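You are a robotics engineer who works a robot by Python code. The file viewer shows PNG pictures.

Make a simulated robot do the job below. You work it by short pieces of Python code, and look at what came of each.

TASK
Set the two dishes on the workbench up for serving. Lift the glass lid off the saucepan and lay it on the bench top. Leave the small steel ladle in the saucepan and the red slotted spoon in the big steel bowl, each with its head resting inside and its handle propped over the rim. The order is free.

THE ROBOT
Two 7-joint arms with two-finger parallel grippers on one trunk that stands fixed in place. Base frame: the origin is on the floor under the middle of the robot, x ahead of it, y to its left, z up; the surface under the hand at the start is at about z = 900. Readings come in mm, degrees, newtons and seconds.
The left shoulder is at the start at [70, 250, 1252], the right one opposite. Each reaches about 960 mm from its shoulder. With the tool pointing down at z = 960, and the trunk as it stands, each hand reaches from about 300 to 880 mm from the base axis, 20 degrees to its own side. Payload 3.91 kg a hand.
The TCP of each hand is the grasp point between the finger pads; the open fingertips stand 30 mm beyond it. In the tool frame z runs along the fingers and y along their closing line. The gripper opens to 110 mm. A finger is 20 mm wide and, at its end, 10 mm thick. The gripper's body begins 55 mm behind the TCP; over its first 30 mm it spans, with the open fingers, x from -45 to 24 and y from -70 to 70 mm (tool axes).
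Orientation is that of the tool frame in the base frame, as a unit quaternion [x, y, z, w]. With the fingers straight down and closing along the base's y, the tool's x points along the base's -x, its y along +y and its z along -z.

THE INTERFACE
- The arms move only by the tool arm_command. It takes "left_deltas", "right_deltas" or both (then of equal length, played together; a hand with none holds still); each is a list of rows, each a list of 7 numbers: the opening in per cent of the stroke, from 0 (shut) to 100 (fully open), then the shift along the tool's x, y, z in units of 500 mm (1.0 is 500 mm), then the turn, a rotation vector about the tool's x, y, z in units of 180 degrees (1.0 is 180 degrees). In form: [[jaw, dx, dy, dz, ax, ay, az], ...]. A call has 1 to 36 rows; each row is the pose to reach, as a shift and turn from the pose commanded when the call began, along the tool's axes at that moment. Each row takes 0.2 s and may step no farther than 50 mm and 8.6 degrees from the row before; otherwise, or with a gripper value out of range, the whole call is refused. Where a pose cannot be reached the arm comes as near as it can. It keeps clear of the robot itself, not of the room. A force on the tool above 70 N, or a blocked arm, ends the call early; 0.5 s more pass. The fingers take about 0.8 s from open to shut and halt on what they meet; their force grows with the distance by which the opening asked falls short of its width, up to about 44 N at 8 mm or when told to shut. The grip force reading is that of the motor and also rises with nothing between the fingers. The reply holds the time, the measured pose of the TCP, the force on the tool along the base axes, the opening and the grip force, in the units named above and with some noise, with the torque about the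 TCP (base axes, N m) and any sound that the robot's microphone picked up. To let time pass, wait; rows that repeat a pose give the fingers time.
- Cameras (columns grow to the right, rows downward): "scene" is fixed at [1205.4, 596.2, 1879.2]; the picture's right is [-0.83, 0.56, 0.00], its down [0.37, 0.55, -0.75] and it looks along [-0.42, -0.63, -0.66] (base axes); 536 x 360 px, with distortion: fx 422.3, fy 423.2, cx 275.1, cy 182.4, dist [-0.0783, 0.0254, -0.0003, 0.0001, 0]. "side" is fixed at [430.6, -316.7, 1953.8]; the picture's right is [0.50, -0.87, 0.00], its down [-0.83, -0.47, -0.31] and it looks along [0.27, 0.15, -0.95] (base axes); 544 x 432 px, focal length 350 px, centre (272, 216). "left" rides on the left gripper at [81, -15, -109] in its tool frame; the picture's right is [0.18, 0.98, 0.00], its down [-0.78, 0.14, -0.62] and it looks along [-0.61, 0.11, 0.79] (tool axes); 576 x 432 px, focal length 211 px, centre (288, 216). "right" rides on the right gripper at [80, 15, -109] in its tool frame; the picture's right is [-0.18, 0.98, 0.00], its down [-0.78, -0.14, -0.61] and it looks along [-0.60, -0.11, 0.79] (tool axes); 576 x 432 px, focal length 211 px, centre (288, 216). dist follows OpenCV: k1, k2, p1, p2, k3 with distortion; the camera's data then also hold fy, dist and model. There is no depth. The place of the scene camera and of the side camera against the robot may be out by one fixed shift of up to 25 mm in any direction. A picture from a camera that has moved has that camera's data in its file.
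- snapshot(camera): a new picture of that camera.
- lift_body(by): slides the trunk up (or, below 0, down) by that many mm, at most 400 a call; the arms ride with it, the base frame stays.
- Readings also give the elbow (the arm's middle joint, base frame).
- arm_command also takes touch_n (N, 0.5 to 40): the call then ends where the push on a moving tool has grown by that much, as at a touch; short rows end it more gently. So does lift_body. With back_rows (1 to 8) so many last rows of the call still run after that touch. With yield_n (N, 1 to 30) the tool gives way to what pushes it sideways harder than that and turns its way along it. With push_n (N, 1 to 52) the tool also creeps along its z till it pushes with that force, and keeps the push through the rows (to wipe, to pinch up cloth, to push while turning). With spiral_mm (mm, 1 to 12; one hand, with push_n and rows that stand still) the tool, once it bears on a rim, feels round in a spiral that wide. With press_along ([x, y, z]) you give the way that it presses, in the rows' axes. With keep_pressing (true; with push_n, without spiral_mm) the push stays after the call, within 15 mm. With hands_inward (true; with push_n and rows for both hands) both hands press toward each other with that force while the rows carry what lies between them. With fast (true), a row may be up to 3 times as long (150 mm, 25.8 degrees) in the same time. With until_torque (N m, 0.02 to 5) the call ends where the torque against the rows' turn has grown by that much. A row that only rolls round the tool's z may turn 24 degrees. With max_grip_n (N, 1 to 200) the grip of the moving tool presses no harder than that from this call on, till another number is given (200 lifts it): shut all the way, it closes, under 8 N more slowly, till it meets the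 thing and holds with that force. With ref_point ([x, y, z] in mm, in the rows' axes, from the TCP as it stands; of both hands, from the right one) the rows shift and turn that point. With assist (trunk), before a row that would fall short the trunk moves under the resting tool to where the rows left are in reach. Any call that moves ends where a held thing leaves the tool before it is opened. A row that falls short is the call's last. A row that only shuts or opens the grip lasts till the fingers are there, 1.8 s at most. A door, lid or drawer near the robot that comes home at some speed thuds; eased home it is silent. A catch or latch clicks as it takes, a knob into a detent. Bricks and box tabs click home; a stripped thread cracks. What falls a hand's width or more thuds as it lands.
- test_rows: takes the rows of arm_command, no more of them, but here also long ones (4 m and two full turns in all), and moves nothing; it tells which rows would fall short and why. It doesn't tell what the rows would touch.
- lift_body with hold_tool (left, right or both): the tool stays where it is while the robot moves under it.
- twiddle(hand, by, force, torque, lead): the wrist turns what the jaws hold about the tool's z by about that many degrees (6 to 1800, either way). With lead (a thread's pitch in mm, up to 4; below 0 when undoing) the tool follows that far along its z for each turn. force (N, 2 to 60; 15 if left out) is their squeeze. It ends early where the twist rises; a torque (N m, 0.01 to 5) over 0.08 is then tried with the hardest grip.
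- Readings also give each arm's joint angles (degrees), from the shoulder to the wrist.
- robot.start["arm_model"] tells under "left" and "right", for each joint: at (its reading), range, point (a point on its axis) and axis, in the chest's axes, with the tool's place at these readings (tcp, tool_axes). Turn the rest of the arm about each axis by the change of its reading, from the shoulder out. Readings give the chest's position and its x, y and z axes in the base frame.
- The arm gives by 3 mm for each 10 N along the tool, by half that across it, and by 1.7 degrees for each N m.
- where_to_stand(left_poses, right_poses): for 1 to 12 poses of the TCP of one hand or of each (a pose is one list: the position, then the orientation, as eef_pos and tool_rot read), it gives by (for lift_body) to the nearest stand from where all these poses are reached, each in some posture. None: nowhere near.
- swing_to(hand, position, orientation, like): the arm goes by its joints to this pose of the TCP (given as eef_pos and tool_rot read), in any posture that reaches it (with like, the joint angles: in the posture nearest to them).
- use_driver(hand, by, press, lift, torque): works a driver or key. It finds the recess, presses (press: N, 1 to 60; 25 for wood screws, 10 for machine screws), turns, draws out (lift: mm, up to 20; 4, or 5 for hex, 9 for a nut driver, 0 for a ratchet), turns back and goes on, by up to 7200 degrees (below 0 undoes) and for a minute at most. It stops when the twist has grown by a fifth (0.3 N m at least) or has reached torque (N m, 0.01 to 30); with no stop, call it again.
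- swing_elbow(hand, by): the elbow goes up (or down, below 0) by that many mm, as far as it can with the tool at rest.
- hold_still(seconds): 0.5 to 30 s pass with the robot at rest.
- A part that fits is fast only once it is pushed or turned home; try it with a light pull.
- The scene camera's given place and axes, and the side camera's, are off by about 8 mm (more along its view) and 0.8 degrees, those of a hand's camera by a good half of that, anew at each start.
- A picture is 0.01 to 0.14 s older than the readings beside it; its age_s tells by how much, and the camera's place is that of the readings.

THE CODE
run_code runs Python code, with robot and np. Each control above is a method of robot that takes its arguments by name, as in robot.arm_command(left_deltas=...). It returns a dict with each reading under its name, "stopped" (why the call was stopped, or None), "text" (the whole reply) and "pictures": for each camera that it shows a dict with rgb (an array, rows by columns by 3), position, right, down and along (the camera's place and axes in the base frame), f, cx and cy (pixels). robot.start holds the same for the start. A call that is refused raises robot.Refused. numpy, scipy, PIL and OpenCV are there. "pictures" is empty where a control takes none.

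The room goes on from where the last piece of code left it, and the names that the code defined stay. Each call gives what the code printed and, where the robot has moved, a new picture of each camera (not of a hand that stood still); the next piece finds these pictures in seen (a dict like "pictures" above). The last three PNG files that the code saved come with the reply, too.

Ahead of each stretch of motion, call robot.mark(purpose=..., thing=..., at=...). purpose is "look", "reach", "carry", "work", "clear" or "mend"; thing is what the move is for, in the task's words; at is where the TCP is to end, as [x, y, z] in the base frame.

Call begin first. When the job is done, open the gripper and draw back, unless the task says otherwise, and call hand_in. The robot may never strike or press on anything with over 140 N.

Request:
begin()

```text
The code runs in /workdir/runs/start0.
time_s: 0.0
left_eef_pos: [578.1, 24.4, 1276.7]
left_tool_rot: [0.0, 1.0, 0.001, -0.001]
left_wrist_force: [0.7, 0.5, 0.7]
left_moment: [0.03, 0.03, 0.01]
left_grip_width: 109.8
left_finger_force: 0.1
left_joint angles: [100.2, 16.6, -71.3, 85.9, -81.3, 112.0, -107.5]
left_elbow: [449.6, 347.1, 1327.8]
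right_eef_pos: [444.8, -522.3, 1295.2]
right_tool_rot: [0.0, 1.0, 0.001, 0.001]
right_wrist_force: [0.6, 0.6, -0.3]
right_moment: [0.01, -0.01, 0.01]
right_grip_width: 110.0
right_finger_force: 0.0
right_joint angles: [2.0, 116.7, 11.4, 102.2, 119.1, -96.3, 16.1]
right_elbow: [83.9, -606.0, 1435.7]
trunk travel left (down, up): [-687.0, 253.0]
chest position: [4.3, -2.9, 1251.8]
chest axes: [[1.0, 0.0, -0.0034], [0.0, 1.0, 0.0016], [0.0034, -0.0016, 1.0]]
at 0 s; pictures: scene, right, left, side
```

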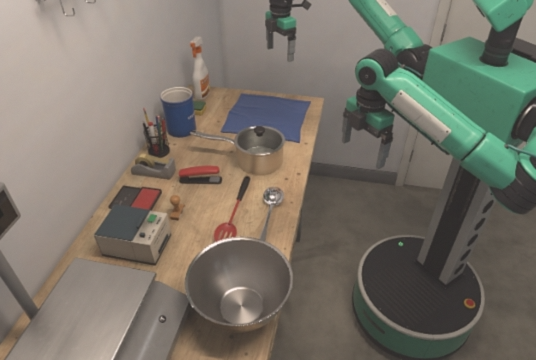

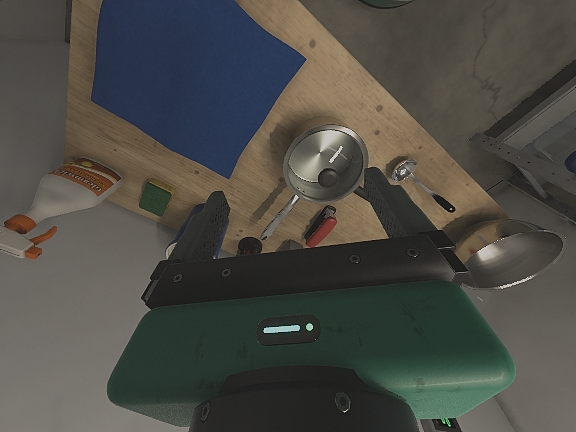

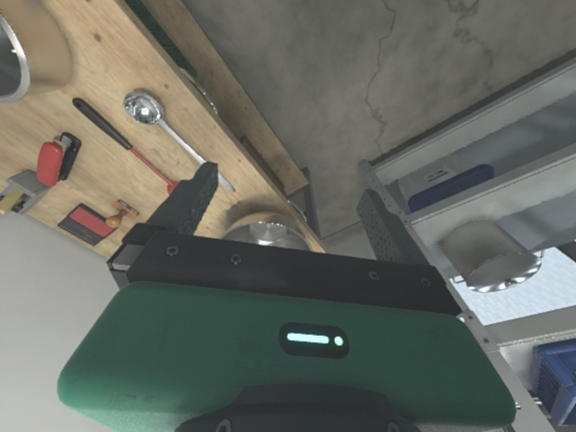

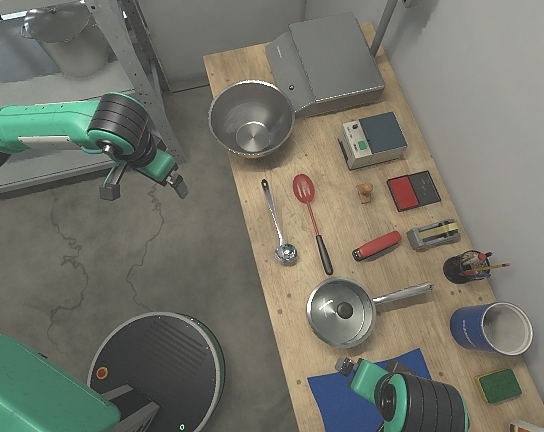

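```python
from PIL import Image
import cv2, json
S=robot.start
print(S.keys())
P=S['pictures']
for k,v in P.items():
    print(k,{a:(b if a!='rgb' else b.shape) for a,b in v.items()})
print(S['arm_model'])
def crop(pic,box,sc,name):
    im=Image.fromarray(pic['rgb']).crop(box)
    im=im.resize((im.width*sc,im.height*sc),Image.BICUBIC); im.save(name)
crop(P['side'],(190,60,460,380),4,'a.png')
crop(P['scene'],(140,90,340,340),5,'b.png')
crop(P['right'],(230,90,576,310),4,'c.png')
```

```text
dict_keys(['stopped', 'text', 'time_s', 'left_eef_pos', 'left_tool_rot', 'left_wrist_force', 'left_moment', 'left_grip_width', 'left_finger_force', 'left_joint angles', 'left_elbow', 'right_eef_pos', 'right_tool_rot', 'right_wrist_force', 'right_moment', 'right_grip_width', 'right_finger_force', 'right_joint angles', 'right_elbow', 'trunk travel left (down, up)', 'chest position', 'chest axes', 'pictures', 'arm_model'])
scene {'position': array([1205.4,  596.2, 1879.2]), 'right': array([-0.831 ,  0.5563,  0.    ]), 'down': array([ 0.3654,  0.5457, -0.7541]), 'along': array([-0.4196, -0.6266, -0.6567]), 'f': 422.3, 'cx': 275.1, 'cy': 182.4, 'fy': 423.2, 'dist': array([-0.0783,  0.0254, -0.0003,  0.0001,  0.    ]), 'model': 'radial', 'age_s': 0.097, 'rgb': (360, 536, 3)}
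right {'position': array([ 364.9, -507.3, 1403. ]), 'right': array([1.783e-01, 9.840e-01, 7.000e-04]), 'down': array([ 0.7756, -0.1409,  0.6153]), 'along': array([ 0.6055, -0.1092, -0.7884]), 'f': 211.4, 'cx': 288.0, 'cy': 216.0, 'age_s': 0.099, 'rgb': (432, 576, 3)}
left {'position': array([ 496.9,    9. , 1385.7]), 'right': array([-0.1765,  0.9843,  0.0022]), 'down': array([0.7782, 0.1381, 0.6125]), 'along': array([ 0.6026,  0.1098, -0.7904]), 'f': 211.4, 'cx': 288.0, 'cy': 216.0, 'age_s': 0.113, 'rgb': (432, 576, 3)}
side {'position': array([ 430.6, -316.7, 1953.8]), 'right': array([ 0.4951, -0.8688,  0.    ]), 'down': array([-0.8259, -0.4706, -0.3105]), 'along': array([ 0.2698,  0.1537, -0.9506]), 'f': 350.1, 'cx': 272.0, 'cy': 216.0, 'age_s': 0.11, 'rgb': (432, 544, 3)}
{'left': {'at': [100.16, 16.63, -71.26, 85.86, -81.3, 111.97, -107.47], 'range': [[-66.0, 170.0], [-23.0, 147.0], [-147.0, 147.0], [2.0, 144.0], [-164.0, 164.0], [-115.0, 115.0], [-172.0, 172.0]], 'point': [[65.8, 176.4, 0.3], [65.8, 252.0, 0.1], [178.9, 286.4, 20.8], [447.0, 348.5, 76.2], [498.2, 250.9, 123.8], [567.7, 28.5, 218.8], [568.1, 28.4, 163.8]], 'axis': [[0.0, -1.0, 0.0016], [-0.1797, 0.0016, 0.9837], [-0.9426, -0.2865, -0.1717], [0.2607, -0.3093, -0.9146], [-0.2764, 0.8837, -0.3776], [0.9538, 0.3004, 0.0048], [-0.0057, 0.0022, 1.0]], 'slides': [False, False, False, False, False, False, False], 'tcp': [568.8, 28.1, 28.8], 'tool_axes': [[-1.0, -0.0002, -0.0057], [-0.0001, 1.0, -0.0022], [0.0057, -0.0022, -1.0]]}, 'right': {'at': [1.99, 116.74, 11.44, 102.21, 119.09, -96.26, 16.12], 'range': [[-66.0, 170.0], [-23.0, 147.0], [-147.0, 147.0], [2.0, 144.0], [-164.0, 164.0], [-115.0, 115.0], [-172.0, 172.0]], 'point': [[65.8, -172.4, 0.8], [65.8, -248.0, 1.0], [63.7, -355.1, 55.1], [78.4, -603.1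, 185.7], [195.1, -587.5, 208.9], [435.2, -517.9, 237.6], [435.6, -518.1, 182.6]], 'axis': [[0.0, -1.0, 0.0016], [-0.9993, -0.0001, -0.0381], [-0.0172, -0.8923, 0.451], [-0.2316, 0.4424, 0.8664], [0.9543, 0.2763, 0.114], [0.2777, -0.9607, 0.0035], [0.0059, -0.002, -1.0]], 'slides': [False, False, False, False, False, False, False], 'tcp': [436.3, -518.3, 47.6], 'tool_axes': [[-1.0, -0.0001, -0.0059], [-0.0001, 1.0, -0.002], [0.0059, -0.002, -1.0]]}}
at 0 s; pictures: a.png, b.png, c.png
```

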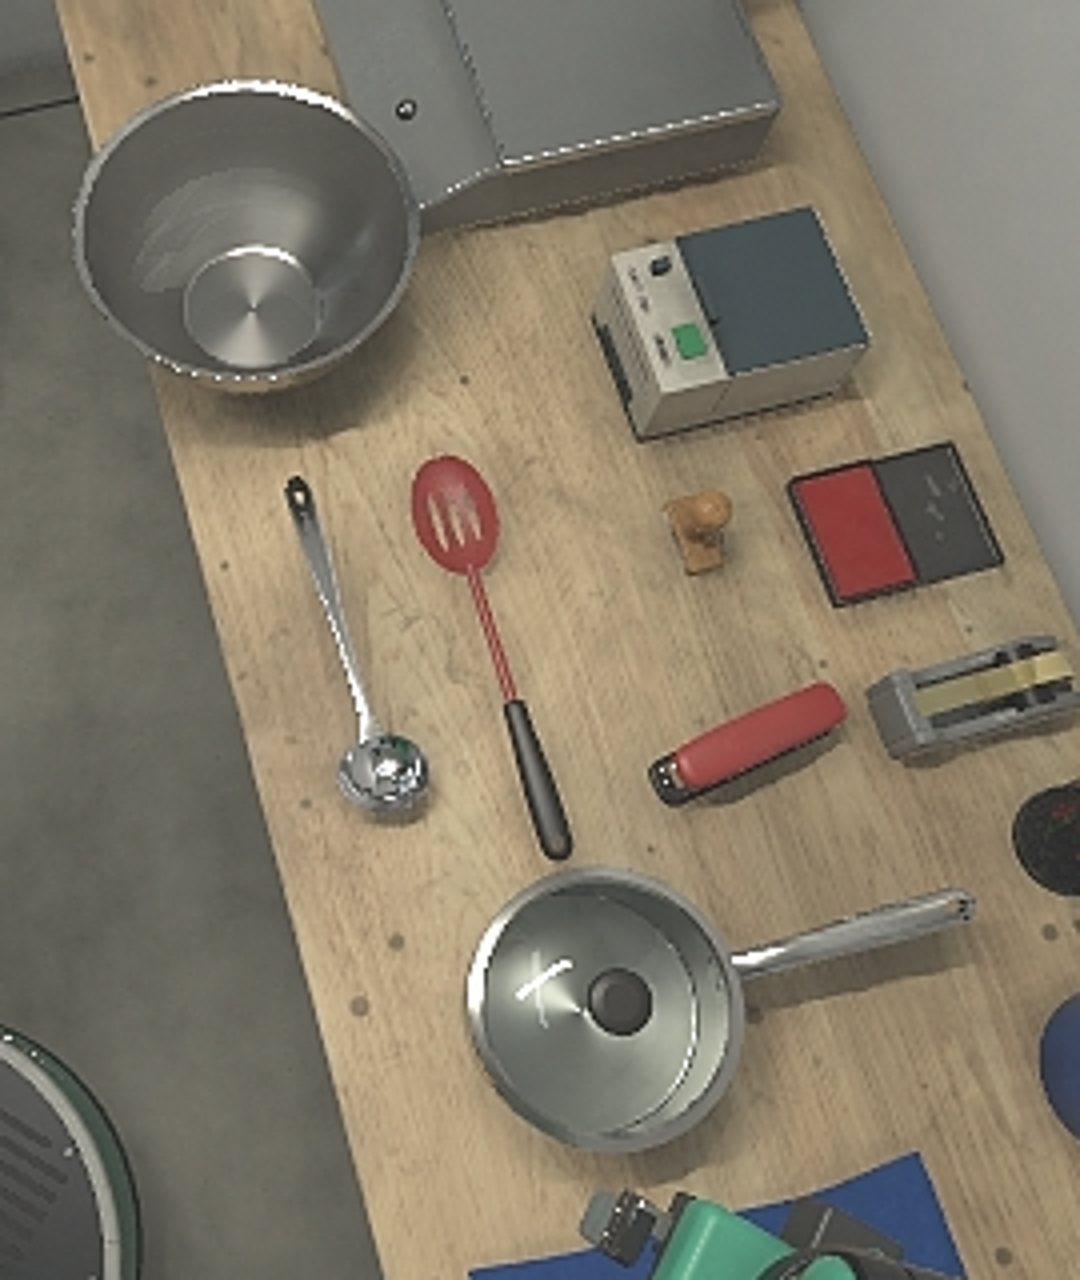

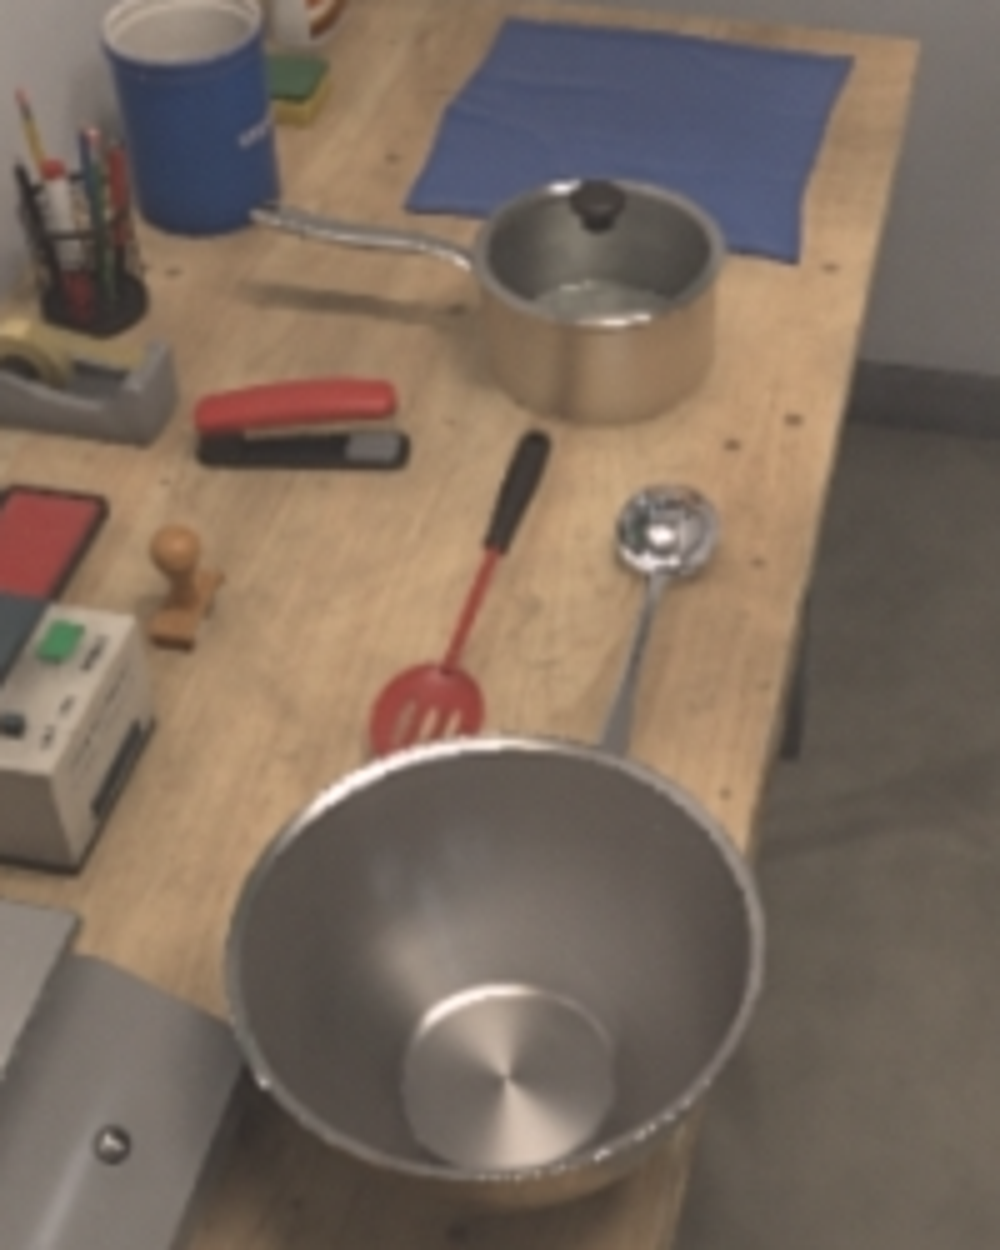

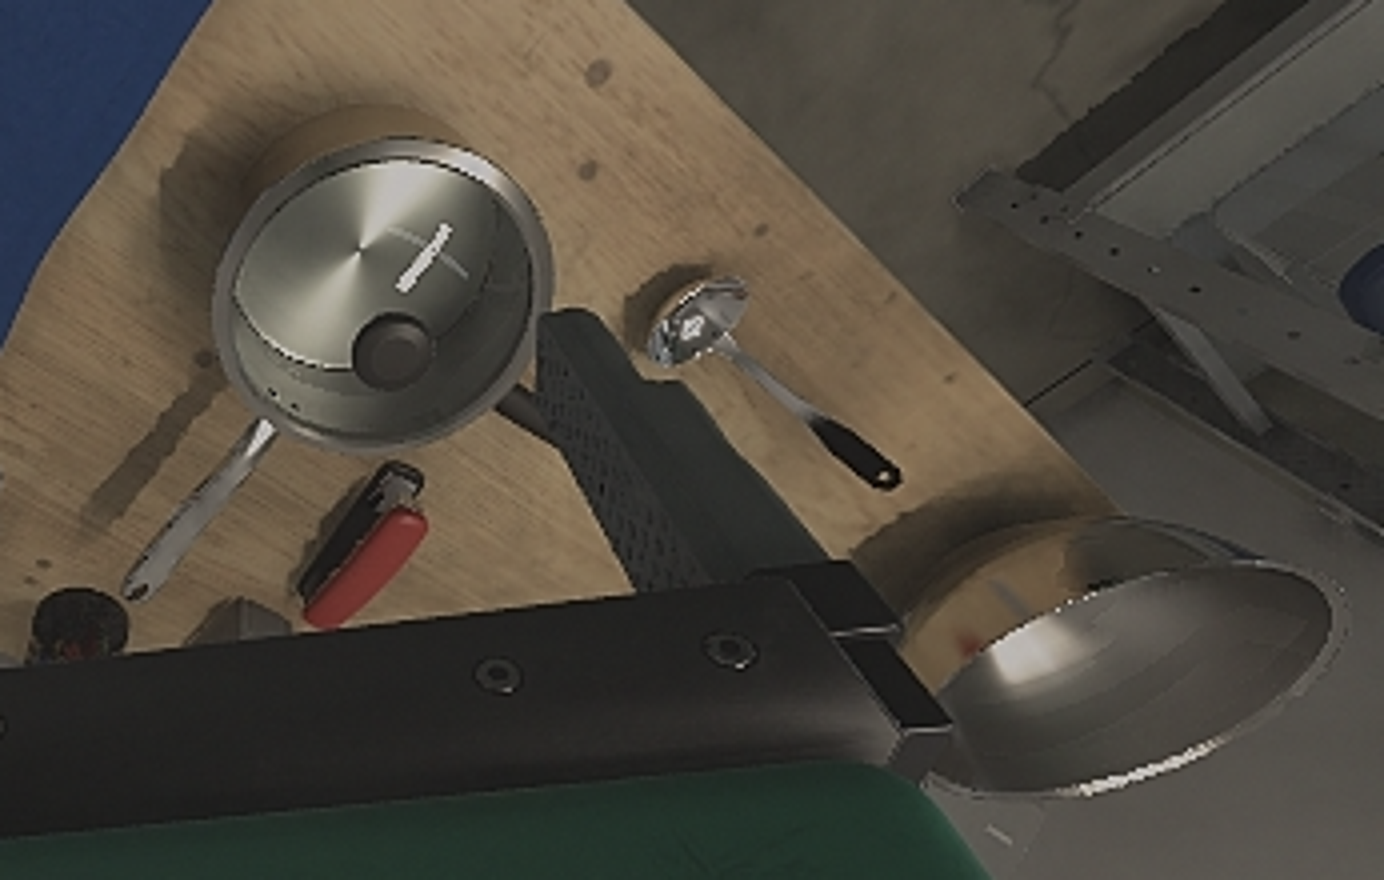

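```python
from scipy.spatial.transform import Rotation as Rot, Slerp
from scipy.optimize import least_squares
def ray(pic,uv):
    u,v=uv
    fx=pic['f'];fy=pic.get('fy',fx)
    if 'dist' in pic:
        K=np.array([[fx,0,pic['cx']],[0,fy,pic['cy']],[0,0,1.]])
        x,y=cv2.undistortPoints(np.array([[[u,v]]],float),K,np.array(pic['dist']))[0,0]
    else:
        x=(u-pic['cx'])/fx;y=(v-pic['cy'])/fy
    d=pic['along']+x*pic['right']+y*pic['down']
    return np.array(pic['position'],float),d/np.linalg.norm(d)
def proj(pic,X):
    X=np.atleast_2d(X)-pic['position']
    z=X@pic['along'];x=X@pic['right']/z;y=X@pic['down']/z
    fx=pic['f'];fy=pic.get('fy',fx)
    if 'dist' in pic:
        k1,k2,p1,p2,k3=pic['dist'];r2=x*x+y*y;s=1+k1*r2+k2*r2**2+k3*r2**3
        x,y=x*s+2*p1*x*y+p2*(r2+2*x*x),y*s+p1*(r2+2*y*y)+2*p2*x*y
    return np.c_[fx*x+pic['cx'],fy*y+pic['cy']]
def onz(pic,uv,z):
    o,d=ray(pic,uv);return o+d*(z-o[2])/d[2]
def tri(obs):
    A=np.zeros((3,3));b=np.zeros(3);R=[]
    for pic,uv in obs:
        o,d=ray(pic,uv);M=np.eye(3)-np.outer(d,d);A+=M;b+=M@o;R.append((o,M))
    X=np.linalg.solve(A,b)
    return X,[round(float(np.linalg.norm(M@(X-o))),1) for o,M in R]
np.set_printoptions(precision=1,suppress=True)
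from PIL import ImageDraw
def cropg(pic,box,sc,name,pts=None,step=20,gain=1.0):
    a=np.clip(pic['rgb'].astype(float)*gain,0,255).astype(np.uint8)
    im=Image.fromarray(a).crop(box)
    im=im.resize((im.width*sc,im.height*sc),Image.BICUBIC)
    d=ImageDraw.Draw(im)
    for u in range((box[0]//step+1)*step,box[2],step):
        x=(u-box[0]+0.5)*sc; d.line([(x,0),(x,8)],fill=(0,255,255)); d.text((x+2,8),str(u),fill=(0,255,255))
        for v in range((box[1]//step+1)*step,box[3],step):
            y=(v-box[1]+0.5)*sc; d.ellipse([x-1,y-1,x+1,y+1],fill=(0,255,255))
    for v in range((box[1]//step+1)*step,box[3],step):
        y=(v-box[1]+0.5)*sc; d.line([(0,y),(8,y)],fill=(0,255,255)); d.text((10,y-4),str(v),fill=(0,255,255))
    if pts is not None:
        for u,v in pts:
            x=(u-box[0]+0.5)*sc;y=(v-box[1]+0.5)*sc; d.ellipse([x-1.5,y-1.5,x+1.5,y+1.5],fill=(255,0,255))
    im.save(name)
cropg(P['left'],(0,0,300,260),5,'a.png')
cropg(P['side'],(240,160,380,300),9,'b.png')
cropg(P['scene'],(190,110,320,250),9,'c.png')
```

```text
at 0 s; pictures: a.png, b.png, c.png
```

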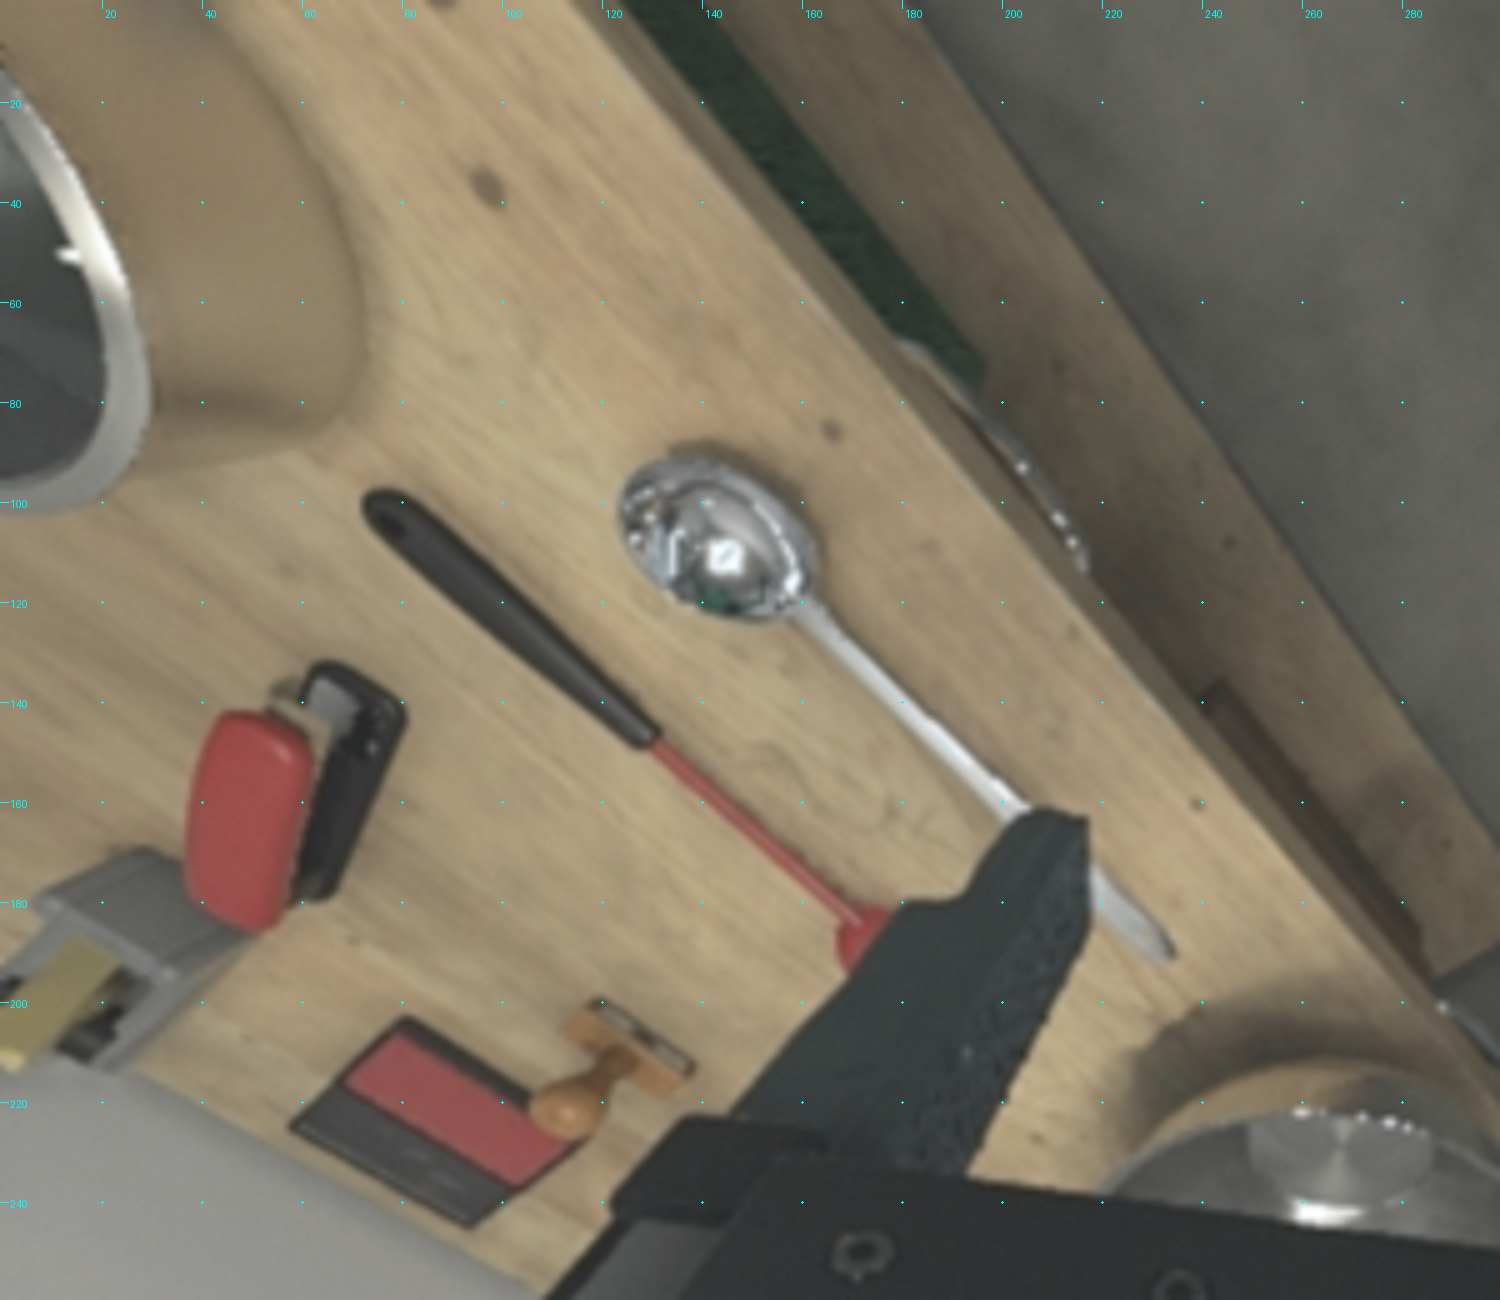

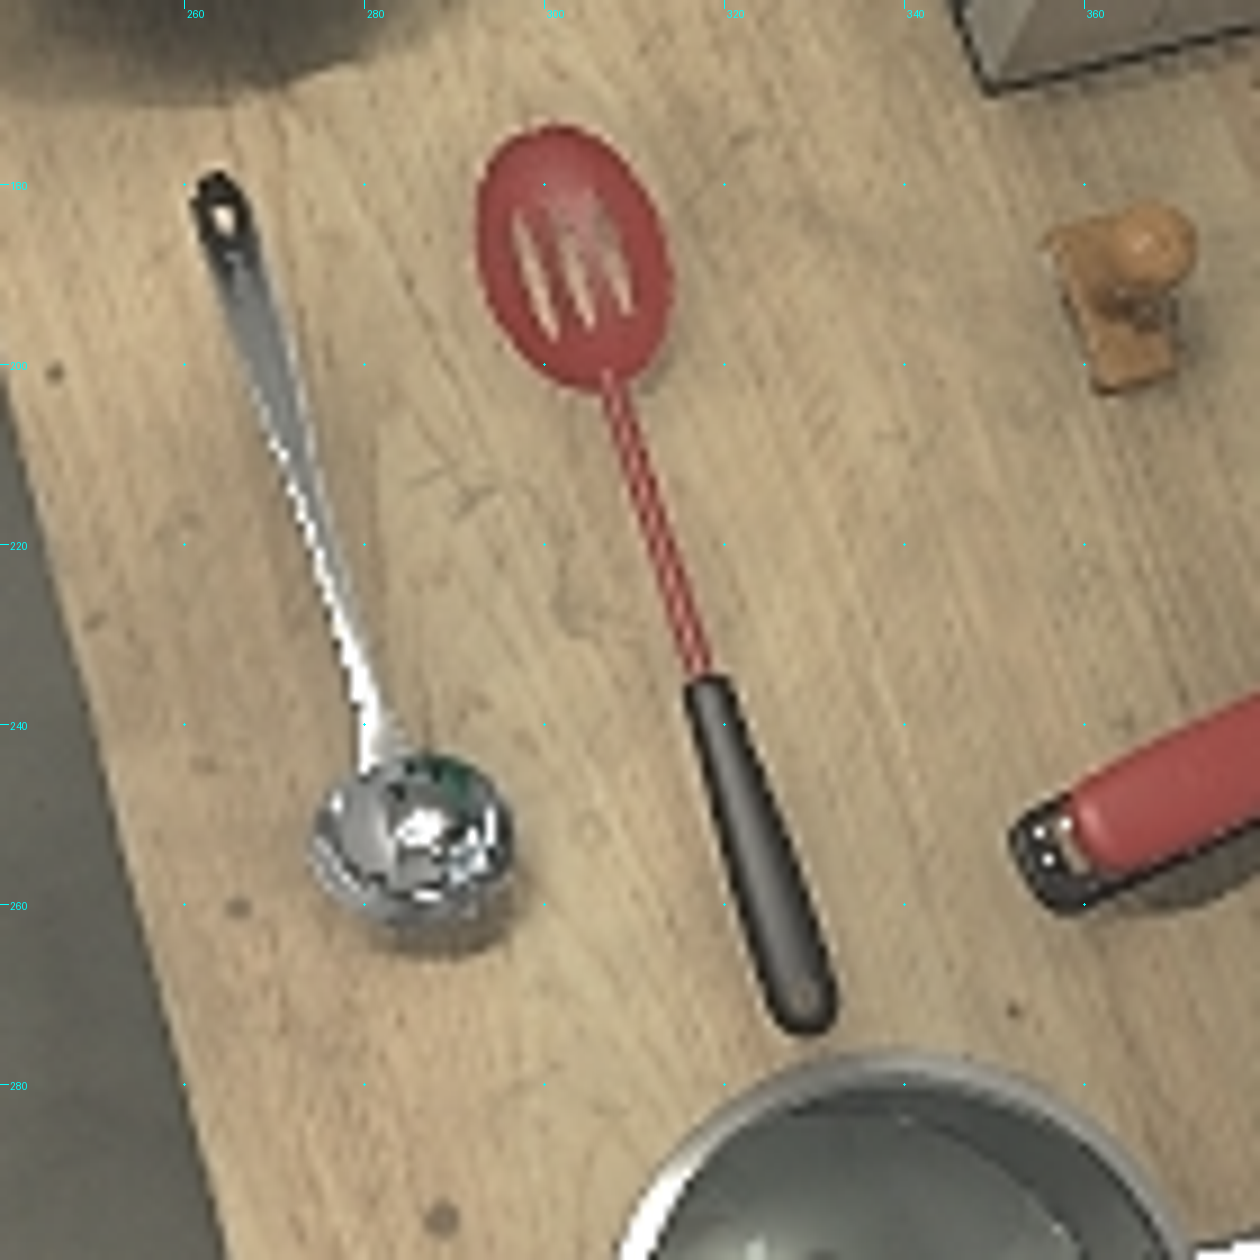

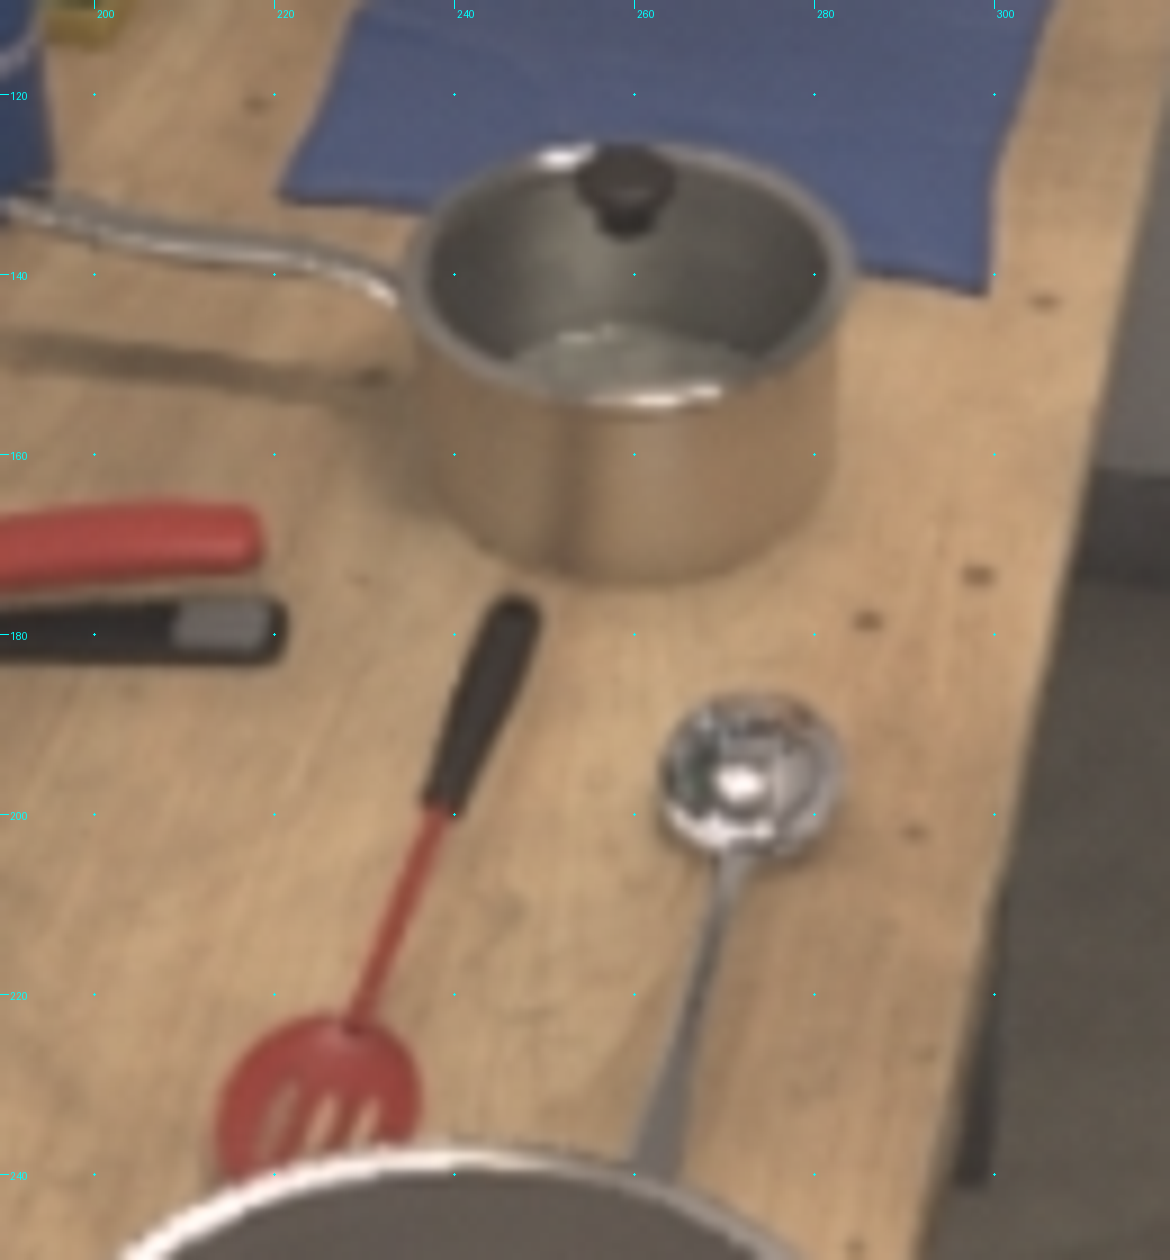

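```python
cropg(P['right'],(60,0,400,260),4,'a.png',gain=1.5)
cropg(P['side'],(270,260,544,432),5,'b.png')
cropg(P['scene'],(130,70,340,200),7,'c.png')
```

```text
at 0 s; pictures: a.png, b.png, c.png
```

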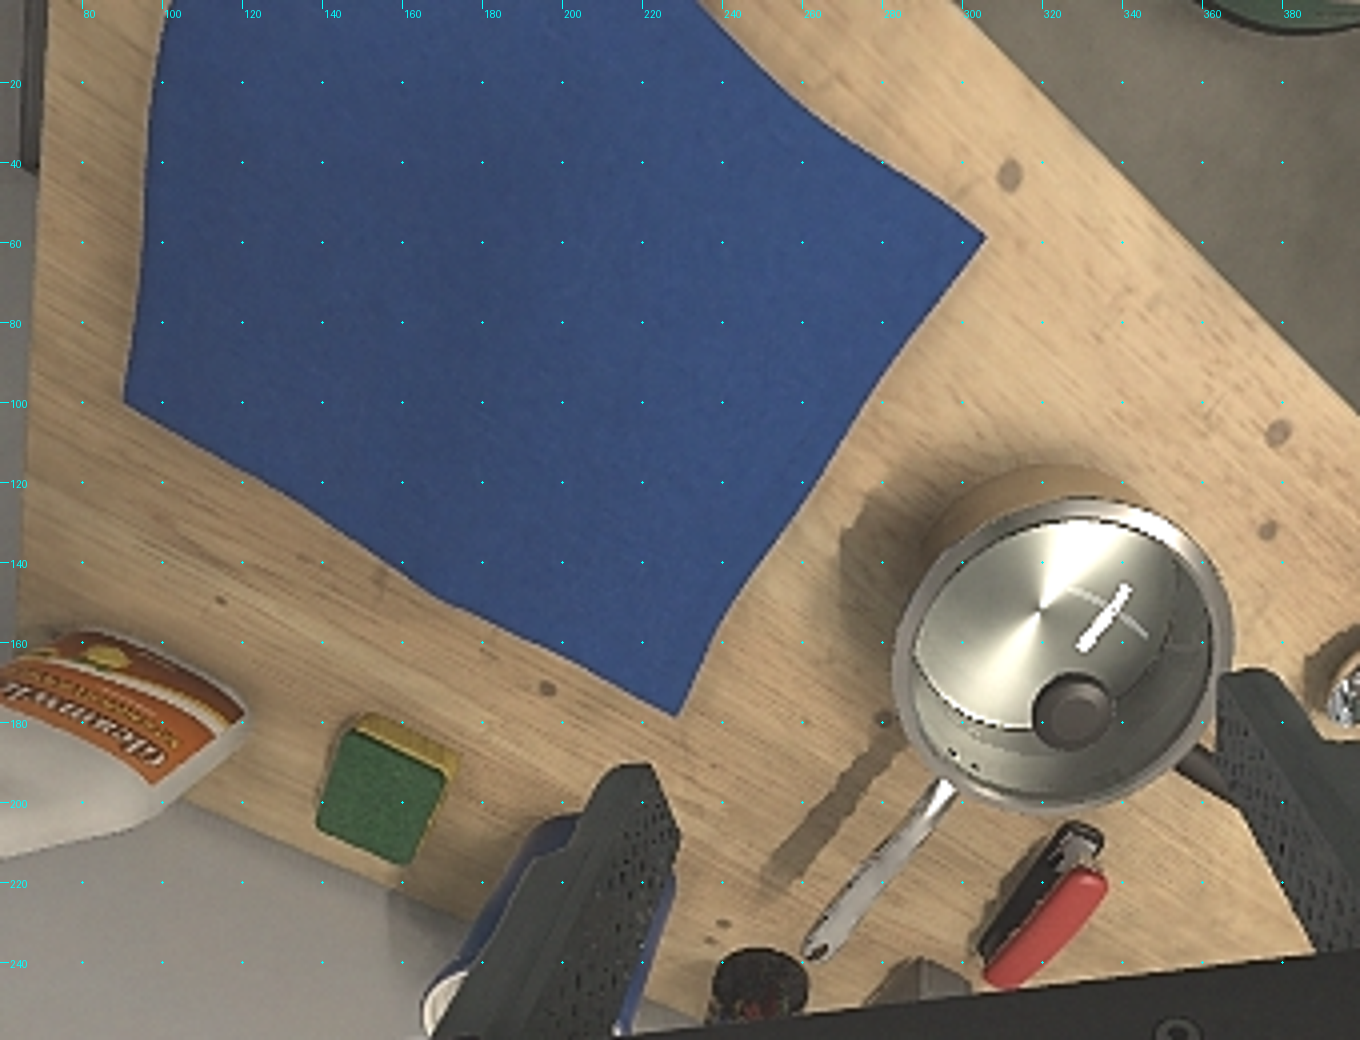

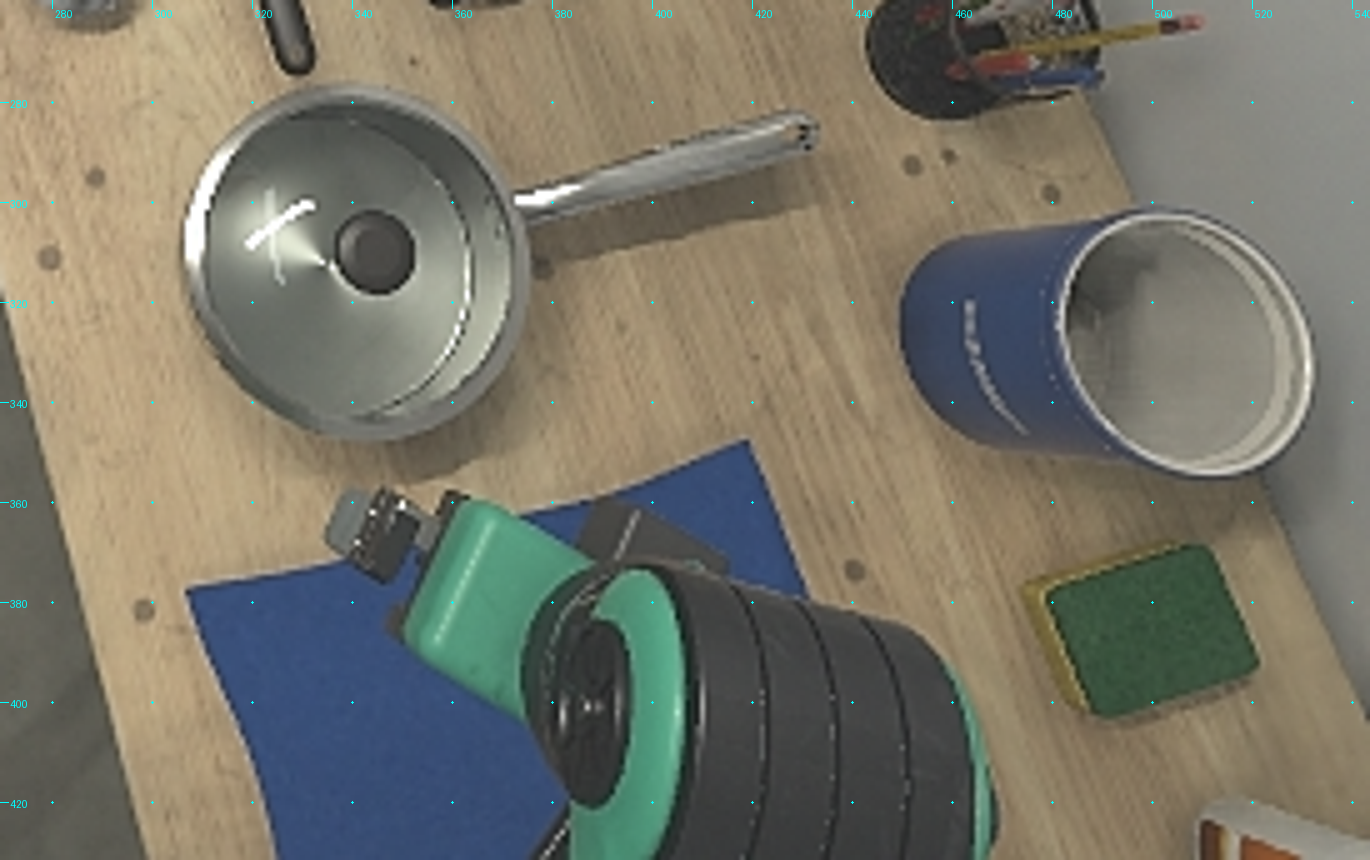

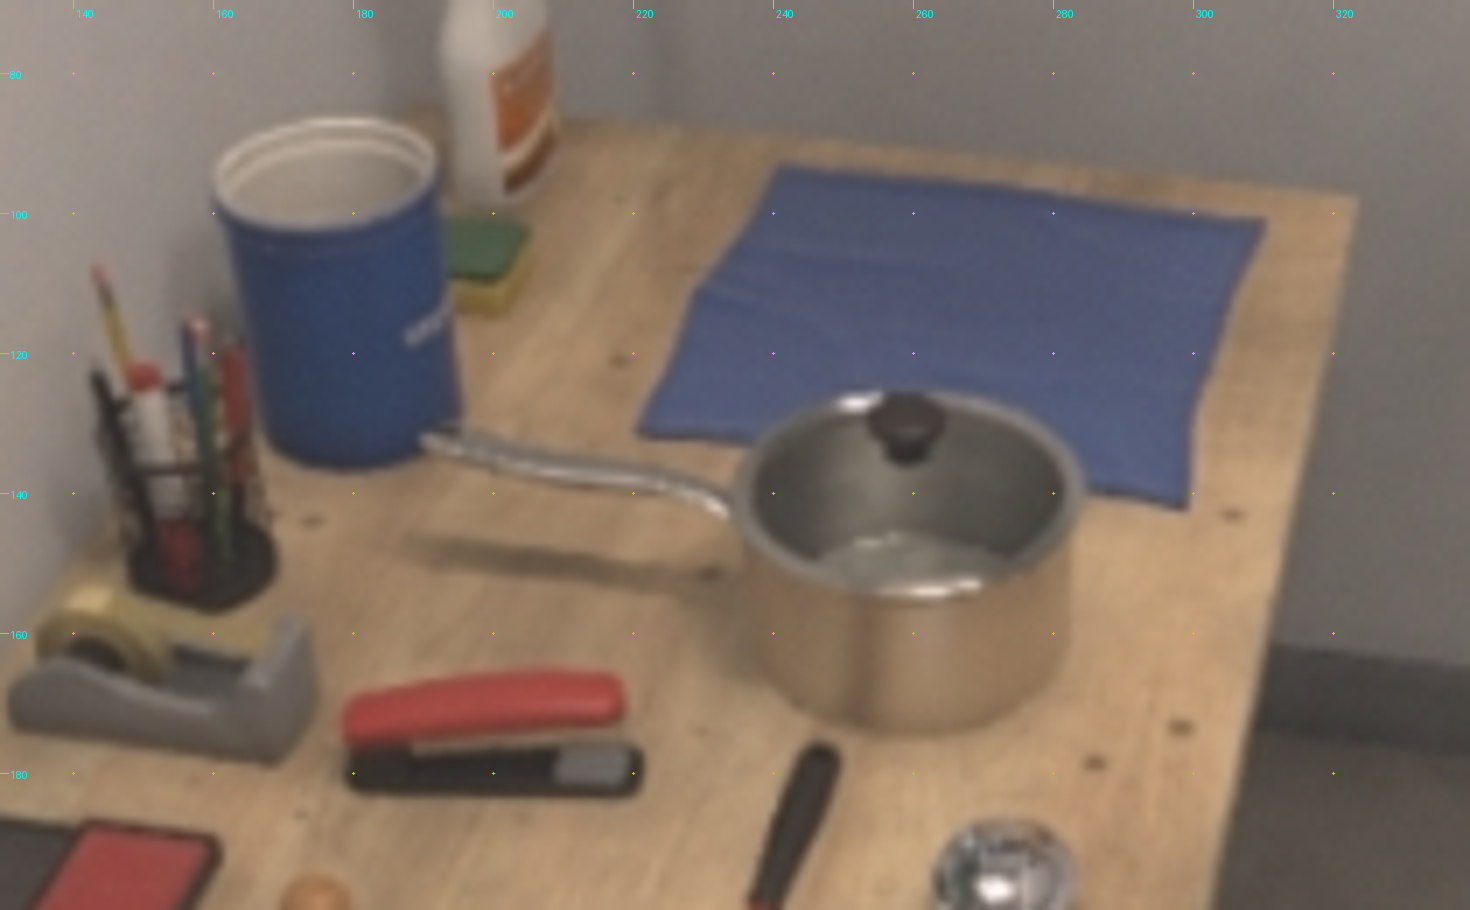

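```python
def cp(x,y,box,sc): return (x/sc+box[0]-.5,y/sc+box[1]-.5)
R_=lambda x,y:cp(x,y,(60,0),4); S_=lambda x,y:cp(x,y,(270,260),5); C_=lambda x,y:cp(x,y,(130,70),7); L_=lambda x,y:cp(x,y,(0,0),5)
S9=lambda x,y:cp(x,y,(240,160),9); C9=lambda x,y:cp(x,y,(190,110),9); R4=lambda x,y:cp(x,y,(230,90),4); S4=lambda x,y:cp(x,y,(190,60),4); C5=lambda x,y:cp(x,y,(140,90),5)
PICS={'side':(P['side'],'side'),'scene':(P['scene'],'scene'),'r0':(P['right'],'right'),'l0':(P['left'],'left')}
OBS={
'K1':(0,{'side':S_(49,258),'scene':C_(1181,727),'r0':R_(1278,432)}),
'K2':(0,{'side':S_(95,177),'scene':C_(1095,762),'r0':R_(1268,530),'l0':(96.9,37.3)}),
'K3':(0,{'side':(265.9,260.4),'scene':(291.1,201.9),'r0':(420,147),'l0':(165.7,85.7)}),
'K4':(0,{'side':(245.6,200.9),'scene':(284.5,247.9),'r0':(467,184.3),'l0':(238.9,160.3)}),
'K5':(0,{'side':(352.1,271.7),'scene':(229.7,173.7)}),
'K6':(0,{'side':(305.5,154.5),'l0':(207.1,227.1)}),
'K7':(0,{'side':S_(144,610),'scene':C_(1231,514),'r0':R_(1010,176)}),
'K8':(0,{'side':S_(854,570),'scene':C_(619,359),'r0':R_(547,688)}),
'K9':(0,{'side':S_(912,165),'scene':C_(312,520),'r0':R_(723,923)}),
'K10':(0,{'side':S_(543,268),'scene':C_(711,573),'r0':R_(883,719)}),
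'K11':(0,{'side':S4(970,630),'scene':C_(299,814),'l0':L_(248,1040)}),
'c1':(1,{'side':S_(748,439),'scene':C_(637,434),'r0':R_(677,717)}),
'c2':(1,{'side':S_(186,591),'scene':C_(1189,508),'r0':R_(987,237)}),
'c3':(1,{'scene':C_(778,164),'r0':R_(123,402)}),
'panbot':(1,{'side':S_(330,265),'r0':R_(1041,611)}),
'knobtop':(1,{'side':S_(377,252),'r0':R_(1073,714),'scene':C_(907,416)}),
'bowlbot':(1,{'side':S4(253,307),'scene':C5(507,1080),'l0':L_(1338,1152)}),
'ladhole':(1,{'side':S9(223,218),'r0':R4(884,476)}),
'sp_joint':(1,{'side':S9(703,676),'scene':C9(437,812),'l0':L_(653,741)}),
'sp_neck':(1,{'side':S9(609,378),'scene':C9(353,1028),'l0':L_(858,922)}),
'sp_hole':(1,{'side':S9(803,997),'l0':L_(392,520)}),
'panhole':(1,{'side':S_(803,133),'r0':R_(818,948)}),
'stamp':(1,{'side':S9(1153,245),'scene':C5(176,550),'l0':L_(568,1106)}),
'ink1':(1,{'side':S4(836,606),'scene':C5(107,496),'l0':L_(405,1015)}),
}
CAMS=['side','scene','right','left']
def adj(pic,p):
    # p: shift (3) in camera axes, rotvec(3) in camera axes (deg)
    B=np.c_[pic['right'],pic['down'],pic['along']]
    U,_,Vt=np.linalg.svd(B);B=U@Vt
    B2=B@Rot.from_rotvec(np.radians(p[3:6])).as_matrix()
    q=dict(pic);q['position']=pic['position']+B@p[:3];q['right'],q['down'],q['along']=B2.T
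    if 'dist' not in pic: q['cx']=pic['cx']-0.5;q['cy']=pic['cy']-0.5
    return q
def BA(zprior=(900,10),verbose=True):
    global CAL,PT,ZT
    names=list(OBS)
    X0=[tri([(PICS[k][0],uv) for k,uv in OBS[n][1].items()])[0] for n in names]
    x0=np.r_[np.zeros(24),900,np.ravel(X0)]
    def res(x,show=False):
        cal={c:x[6*i:6*i+6] for i,c in enumerate(CAMS)}
        pics={k:adj(p,cal[c]) for k,(p,c) in PICS.items()}
        r=[]
        for c in CAMS:
            s=(14,0.6) if c in('side','scene') else (2.8,0.33)
            r+=list(cal[c][:3]/s[0])+list(cal[c][3:]/s[1])
        r.append((x[24]-zprior[0])/zprior[1])
        for i,n in enumerate(names):
            X=x[25+3*i:28+3*i]
            if OBS[n][0]==0:r.append((X[2]-x[24])/0.3)
            e=[]
            for k,uv in OBS[n][1].items():
                d=proj(pics[k],X)[0]-uv; r+=list(d/0.5); e.append((k,round(float(np.linalg.norm(d)),1)))
            if show:print(n,X,e)
        return np.array(r)
    s=least_squares(res,x0,loss='soft_l1',f_scale=2,x_scale='jac')
    CAL={c:s.x[6*i:6*i+6] for i,c in enumerate(CAMS)};ZT=s.x[24]
    PT={n:s.x[25+3*i:28+3*i] for i,n in enumerate(names)}
    if verbose:
        res(s.x,True)
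    print({c:np.round(v,2).tolist() for c,v in CAL.items()},ZT)
BA()
```

```text
K1 [ 492.  -325.   895.5] [('side', 0.1), ('scene', 0.2), ('r0', 0.2)]
K2 [ 544.4 -326.5  895.5] [('side', 0.3), ('scene', 0.1), ('r0', 0.0), ('l0', 0.2)]
K3 [ 599.4 -218.9  895.5] [('side', 0.1), ('scene', 0.0), ('r0', 0.1), ('l0', 0.1)]
K4 [730.9 -69.6 895.5] [('side', 0.0), ('scene', 0.2), ('r0', 0.2), ('l0', 0.2)]
K5 [ 696.5 -456.8  895.5] [('side', 0.2), ('scene', 0.3)]
K6 [ 967.8 -156.3  895.5] [('side', 0.0), ('l0', 0.0)]
K7 [ 358.  -458.6  895.5] [('side', 0.1), ('scene', 0.2), ('r0', 0.1)]
K8 [ 566.1 -785.   895.5] [('side', 0.4), ('scene', 0.5), ('r0', 0.3)]
K9 [ 786.1 -735.4  895.5] [('side', 0.3), ('scene', 0.6), ('r0', 0.3)]
K10 [ 626.6 -572.   895.5] [('side', 0.1), ('scene', 0.2), ('r0', 0.2)]
K11 [ 971.8 -596.3  895.5] [('side', 0.8), ('scene', 30.5), ('l0', 0.7)]
c1 [ 598.8 -707.   899.3] [('side', 0.0), ('scene', 0.2), ('r0', 0.1)]
c2 [ 378.3 -472.6  899.1] [('side', 0.4), ('scene', 0.3), ('r0', 0.3)]
c3 [ 369.4 -935.7  896.5] [('scene', 0.0), ('r0', 0.0)]
panbot [ 565.7 -463.   907.6] [('side', 0.4), ('r0', 0.3)]
knobtop [ 567.  -462.9 1035.8] [('side', 0.2), ('r0', 0.1), ('scene', 0.2)]
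bowlbot [939.3  27.6 899.3] [('side', 0.4), ('scene', 0.4), ('l0', 0.7)]
ladhole [810.1 -91.3 896.7] [('side', 0.0), ('r0', 0.0)]
sp_joint [ 742.9 -317.1  903.6] [('side', 0.4), ('scene', 0.3), ('l0', 0.4)]
sp_neck [ 823.1 -238.2  904.8] [('side', 0.4), ('scene', 0.3), ('l0', 0.4)]
sp_hole [ 662.2 -393.7  908.3] [('side', 0.3), ('l0', 0.2)]
panhole [ 740.8 -639.3  988.8] [('side', 0.6), ('r0', 0.7)]
stamp [ 933.8 -379.   955.8] [('side', 0.3), ('scene', 0.2), ('l0', 0.3)]
ink1 [ 937.3 -500.1  899.6] [('side', 0.2), ('scene', 3.0), ('l0', 0.7)]
{'side': [7.53, 5.93, 25.85, -0.21, 0.4, -0.13], 'scene': [-13.41, 10.84, 15.18, -0.01, 0.44, -0.01], 'right': [-0.58, -1.11, -4.75, 0.12, 0.27, -0.18], 'left': [0.16, 2.04, 2.12, -0.33, 0.03, -0.4]} 895.4814640567287
at 0 s; pictures: none, as the robot has not moved
```

```python
del OBS['K11'][1]['scene']; del OBS['ink1']
BA((900,5),False)
def CP(): return {k:adj(p,CAL[c]) for k,(p,c) in PICS.items()}
Q=CP()
for n in PT:print(n,PT[n])
def ortho(pic,z,name,xr=(250,1150),yr=(-1000,250),s=1.0,circ=[]):
    xs=np.arange(xr[1],xr[0],-s);ys=np.arange(yr[1],yr[0],-s)
    X,Y=np.meshgrid(xs,ys,indexing='ij')
    uv=proj(pic,np.c_[X.ravel(),Y.ravel(),np.full(X.size,z)]).reshape(*X.shape,2).astype(np.float32)
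    im=Image.fromarray(cv2.remap(pic['rgb'],uv[...,0],uv[...,1],cv2.INTER_CUBIC));d=ImageDraw.Draw(im)
    st=100 if s>=0.8 else 20
    for x in range((xr[0]//st+1)*st,xr[1],st):
        d.text((2,(xr[1]-x)/s),str(x),fill=(0,255,255))
        for y in range((yr[0]//st+1)*st,yr[1],st):
            u=(yr[1]-y)/s;v=(xr[1]-x)/s;d.ellipse([u-1.5,v-1.5,u+1.5,v+1.5],fill=(0,255,255))
    for y in range((yr[0]//st+1)*st,yr[1],st): d.text(((yr[1]-y)/s,2),str(y),fill=(0,255,255))
    for x,y,r in circ:
        u=(yr[1]-y)/s;v=(xr[1]-x)/s;d.ellipse([u-r/s,v-r/s,u+r/s,v+r/s],outline=(255,0,255))
    im.save(name)
def fitcirc(obs,x0):
    def res(x):
        r=[]
        for pic,uv in obs:
            p=onz(pic,uv,x[2]);r.append(np.hypot(*(p[:2]-x[:2]))-x[3])
        return r
    s=least_squares(res,x0);return s.x,np.round(s.fun,1)
lid=fitcirc([(Q['side'],S_(*p)) for p in [(181,250),(340,83),(531,270),(370,440),(230,130),(480,141),(235,385),(490,385)]]+[(Q['r0'],R_(*p)) for p in [(892,660),(1085,496),(1234,630),(1045,812),(950,545),(1190,535),(930,765)]]+[(Q['scene'],C_(*p)) for p in [(731,492),(1087,490),(915,600)]],[567,-463,1000,90])
bowl=fitcirc([(Q['side'],S4(*p)) for p in [(73,235),(250,80),(424,225),(245,382),(122,128),(372,122),(122,337),(372,335)]]+[(Q['scene'],C5(*p)) for p in [(224,970),(500,735),(767,950),(500,1184),(300,810),(690,795),(300,1122),(690,1110)]]+[(Q['r0'],R4(*p)) for p in [(1349,620),(1250,558),(1060,800)]],[940,30,1040,130])
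print(lid,bowl)
ortho(Q['side'],ZT,'a.png',circ=[(lid[0][0],lid[0][1],lid[0][3]),(bowl[0][0],bowl[0][1],bowl[0][3])])
ortho(Q['scene'],ZT,'b.png',circ=[(lid[0][0],lid[0][1],lid[0][3]),(bowl[0][0],bowl[0][1],bowl[0][3])])
```

```text
{'side': [4.52, 7.59, 26.0, -0.11, 0.57, -0.2], 'scene': [-15.15, 10.98, 19.08, 0.05, 0.5, -0.07], 'right': [-0.31, -0.83, -5.21, 0.07, 0.27, -0.18], 'left': [-0.06, 2.18, 1.81, -0.35, -0.0, -0.46]} 897.200416516478
K1 [ 492.2 -325.1  897.2]
K2 [ 544.6 -326.6  897.2]
K3 [ 599.4 -219.2  897.2]
K4 [730.6 -70.2 897.2]
K5 [ 696.4 -456.6  897.2]
K6 [ 967.3 -156.6  897.2]
K7 [ 358.5 -458.5  897.2]
K8 [ 566.2 -784.4  897.2]
K9 [ 786.  -734.9  897.2]
K10 [ 626.6 -571.7  897.2]
K11 [ 973.8 -598.1  897.2]
c1 [ 598.9 -706.5  900.9]
c2 [ 378.8 -472.4  901. ]
c3 [ 369.8 -934.4  898.4]
panbot [ 565.8 -462.9  909.2]
knobtop [ 567.  -462.7 1037. ]
bowlbot [938.4  26.9 901.3]
ladhole [809.8 -91.8 898.4]
sp_joint [ 742.6 -317.1  905.4]
sp_neck [ 822.6 -238.3  906.6]
sp_hole [ 662.2 -393.6  910. ]
panhole [ 740.7 -639.   990.3]
stamp [ 933.2 -378.6  957.5]
(array([ 566.9, -462. ,  990.8,   89.8]), array([ 1.1, -0.9,  0.5, -0.3,  0.1,  0.6,  1.4,  0.3, -0.1, -1.5, -0.4,
       -0.1, -0.2, -0.8, -0.5,  0.1,  0.6,  0.2])) (array([ 937.2,   25.4, 1020.1,  131. ]), array([-0.7, -0.5,  1.4,  0.3, -1.2,  1. , -0.2, -0.2, -1.7, -0.5,  0.7,
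        0.7, -0.5, -0.1, -1.3,  1.9, -0.9,  0.3,  1.7]))
at 0 s; pictures: a.png, b.png
```

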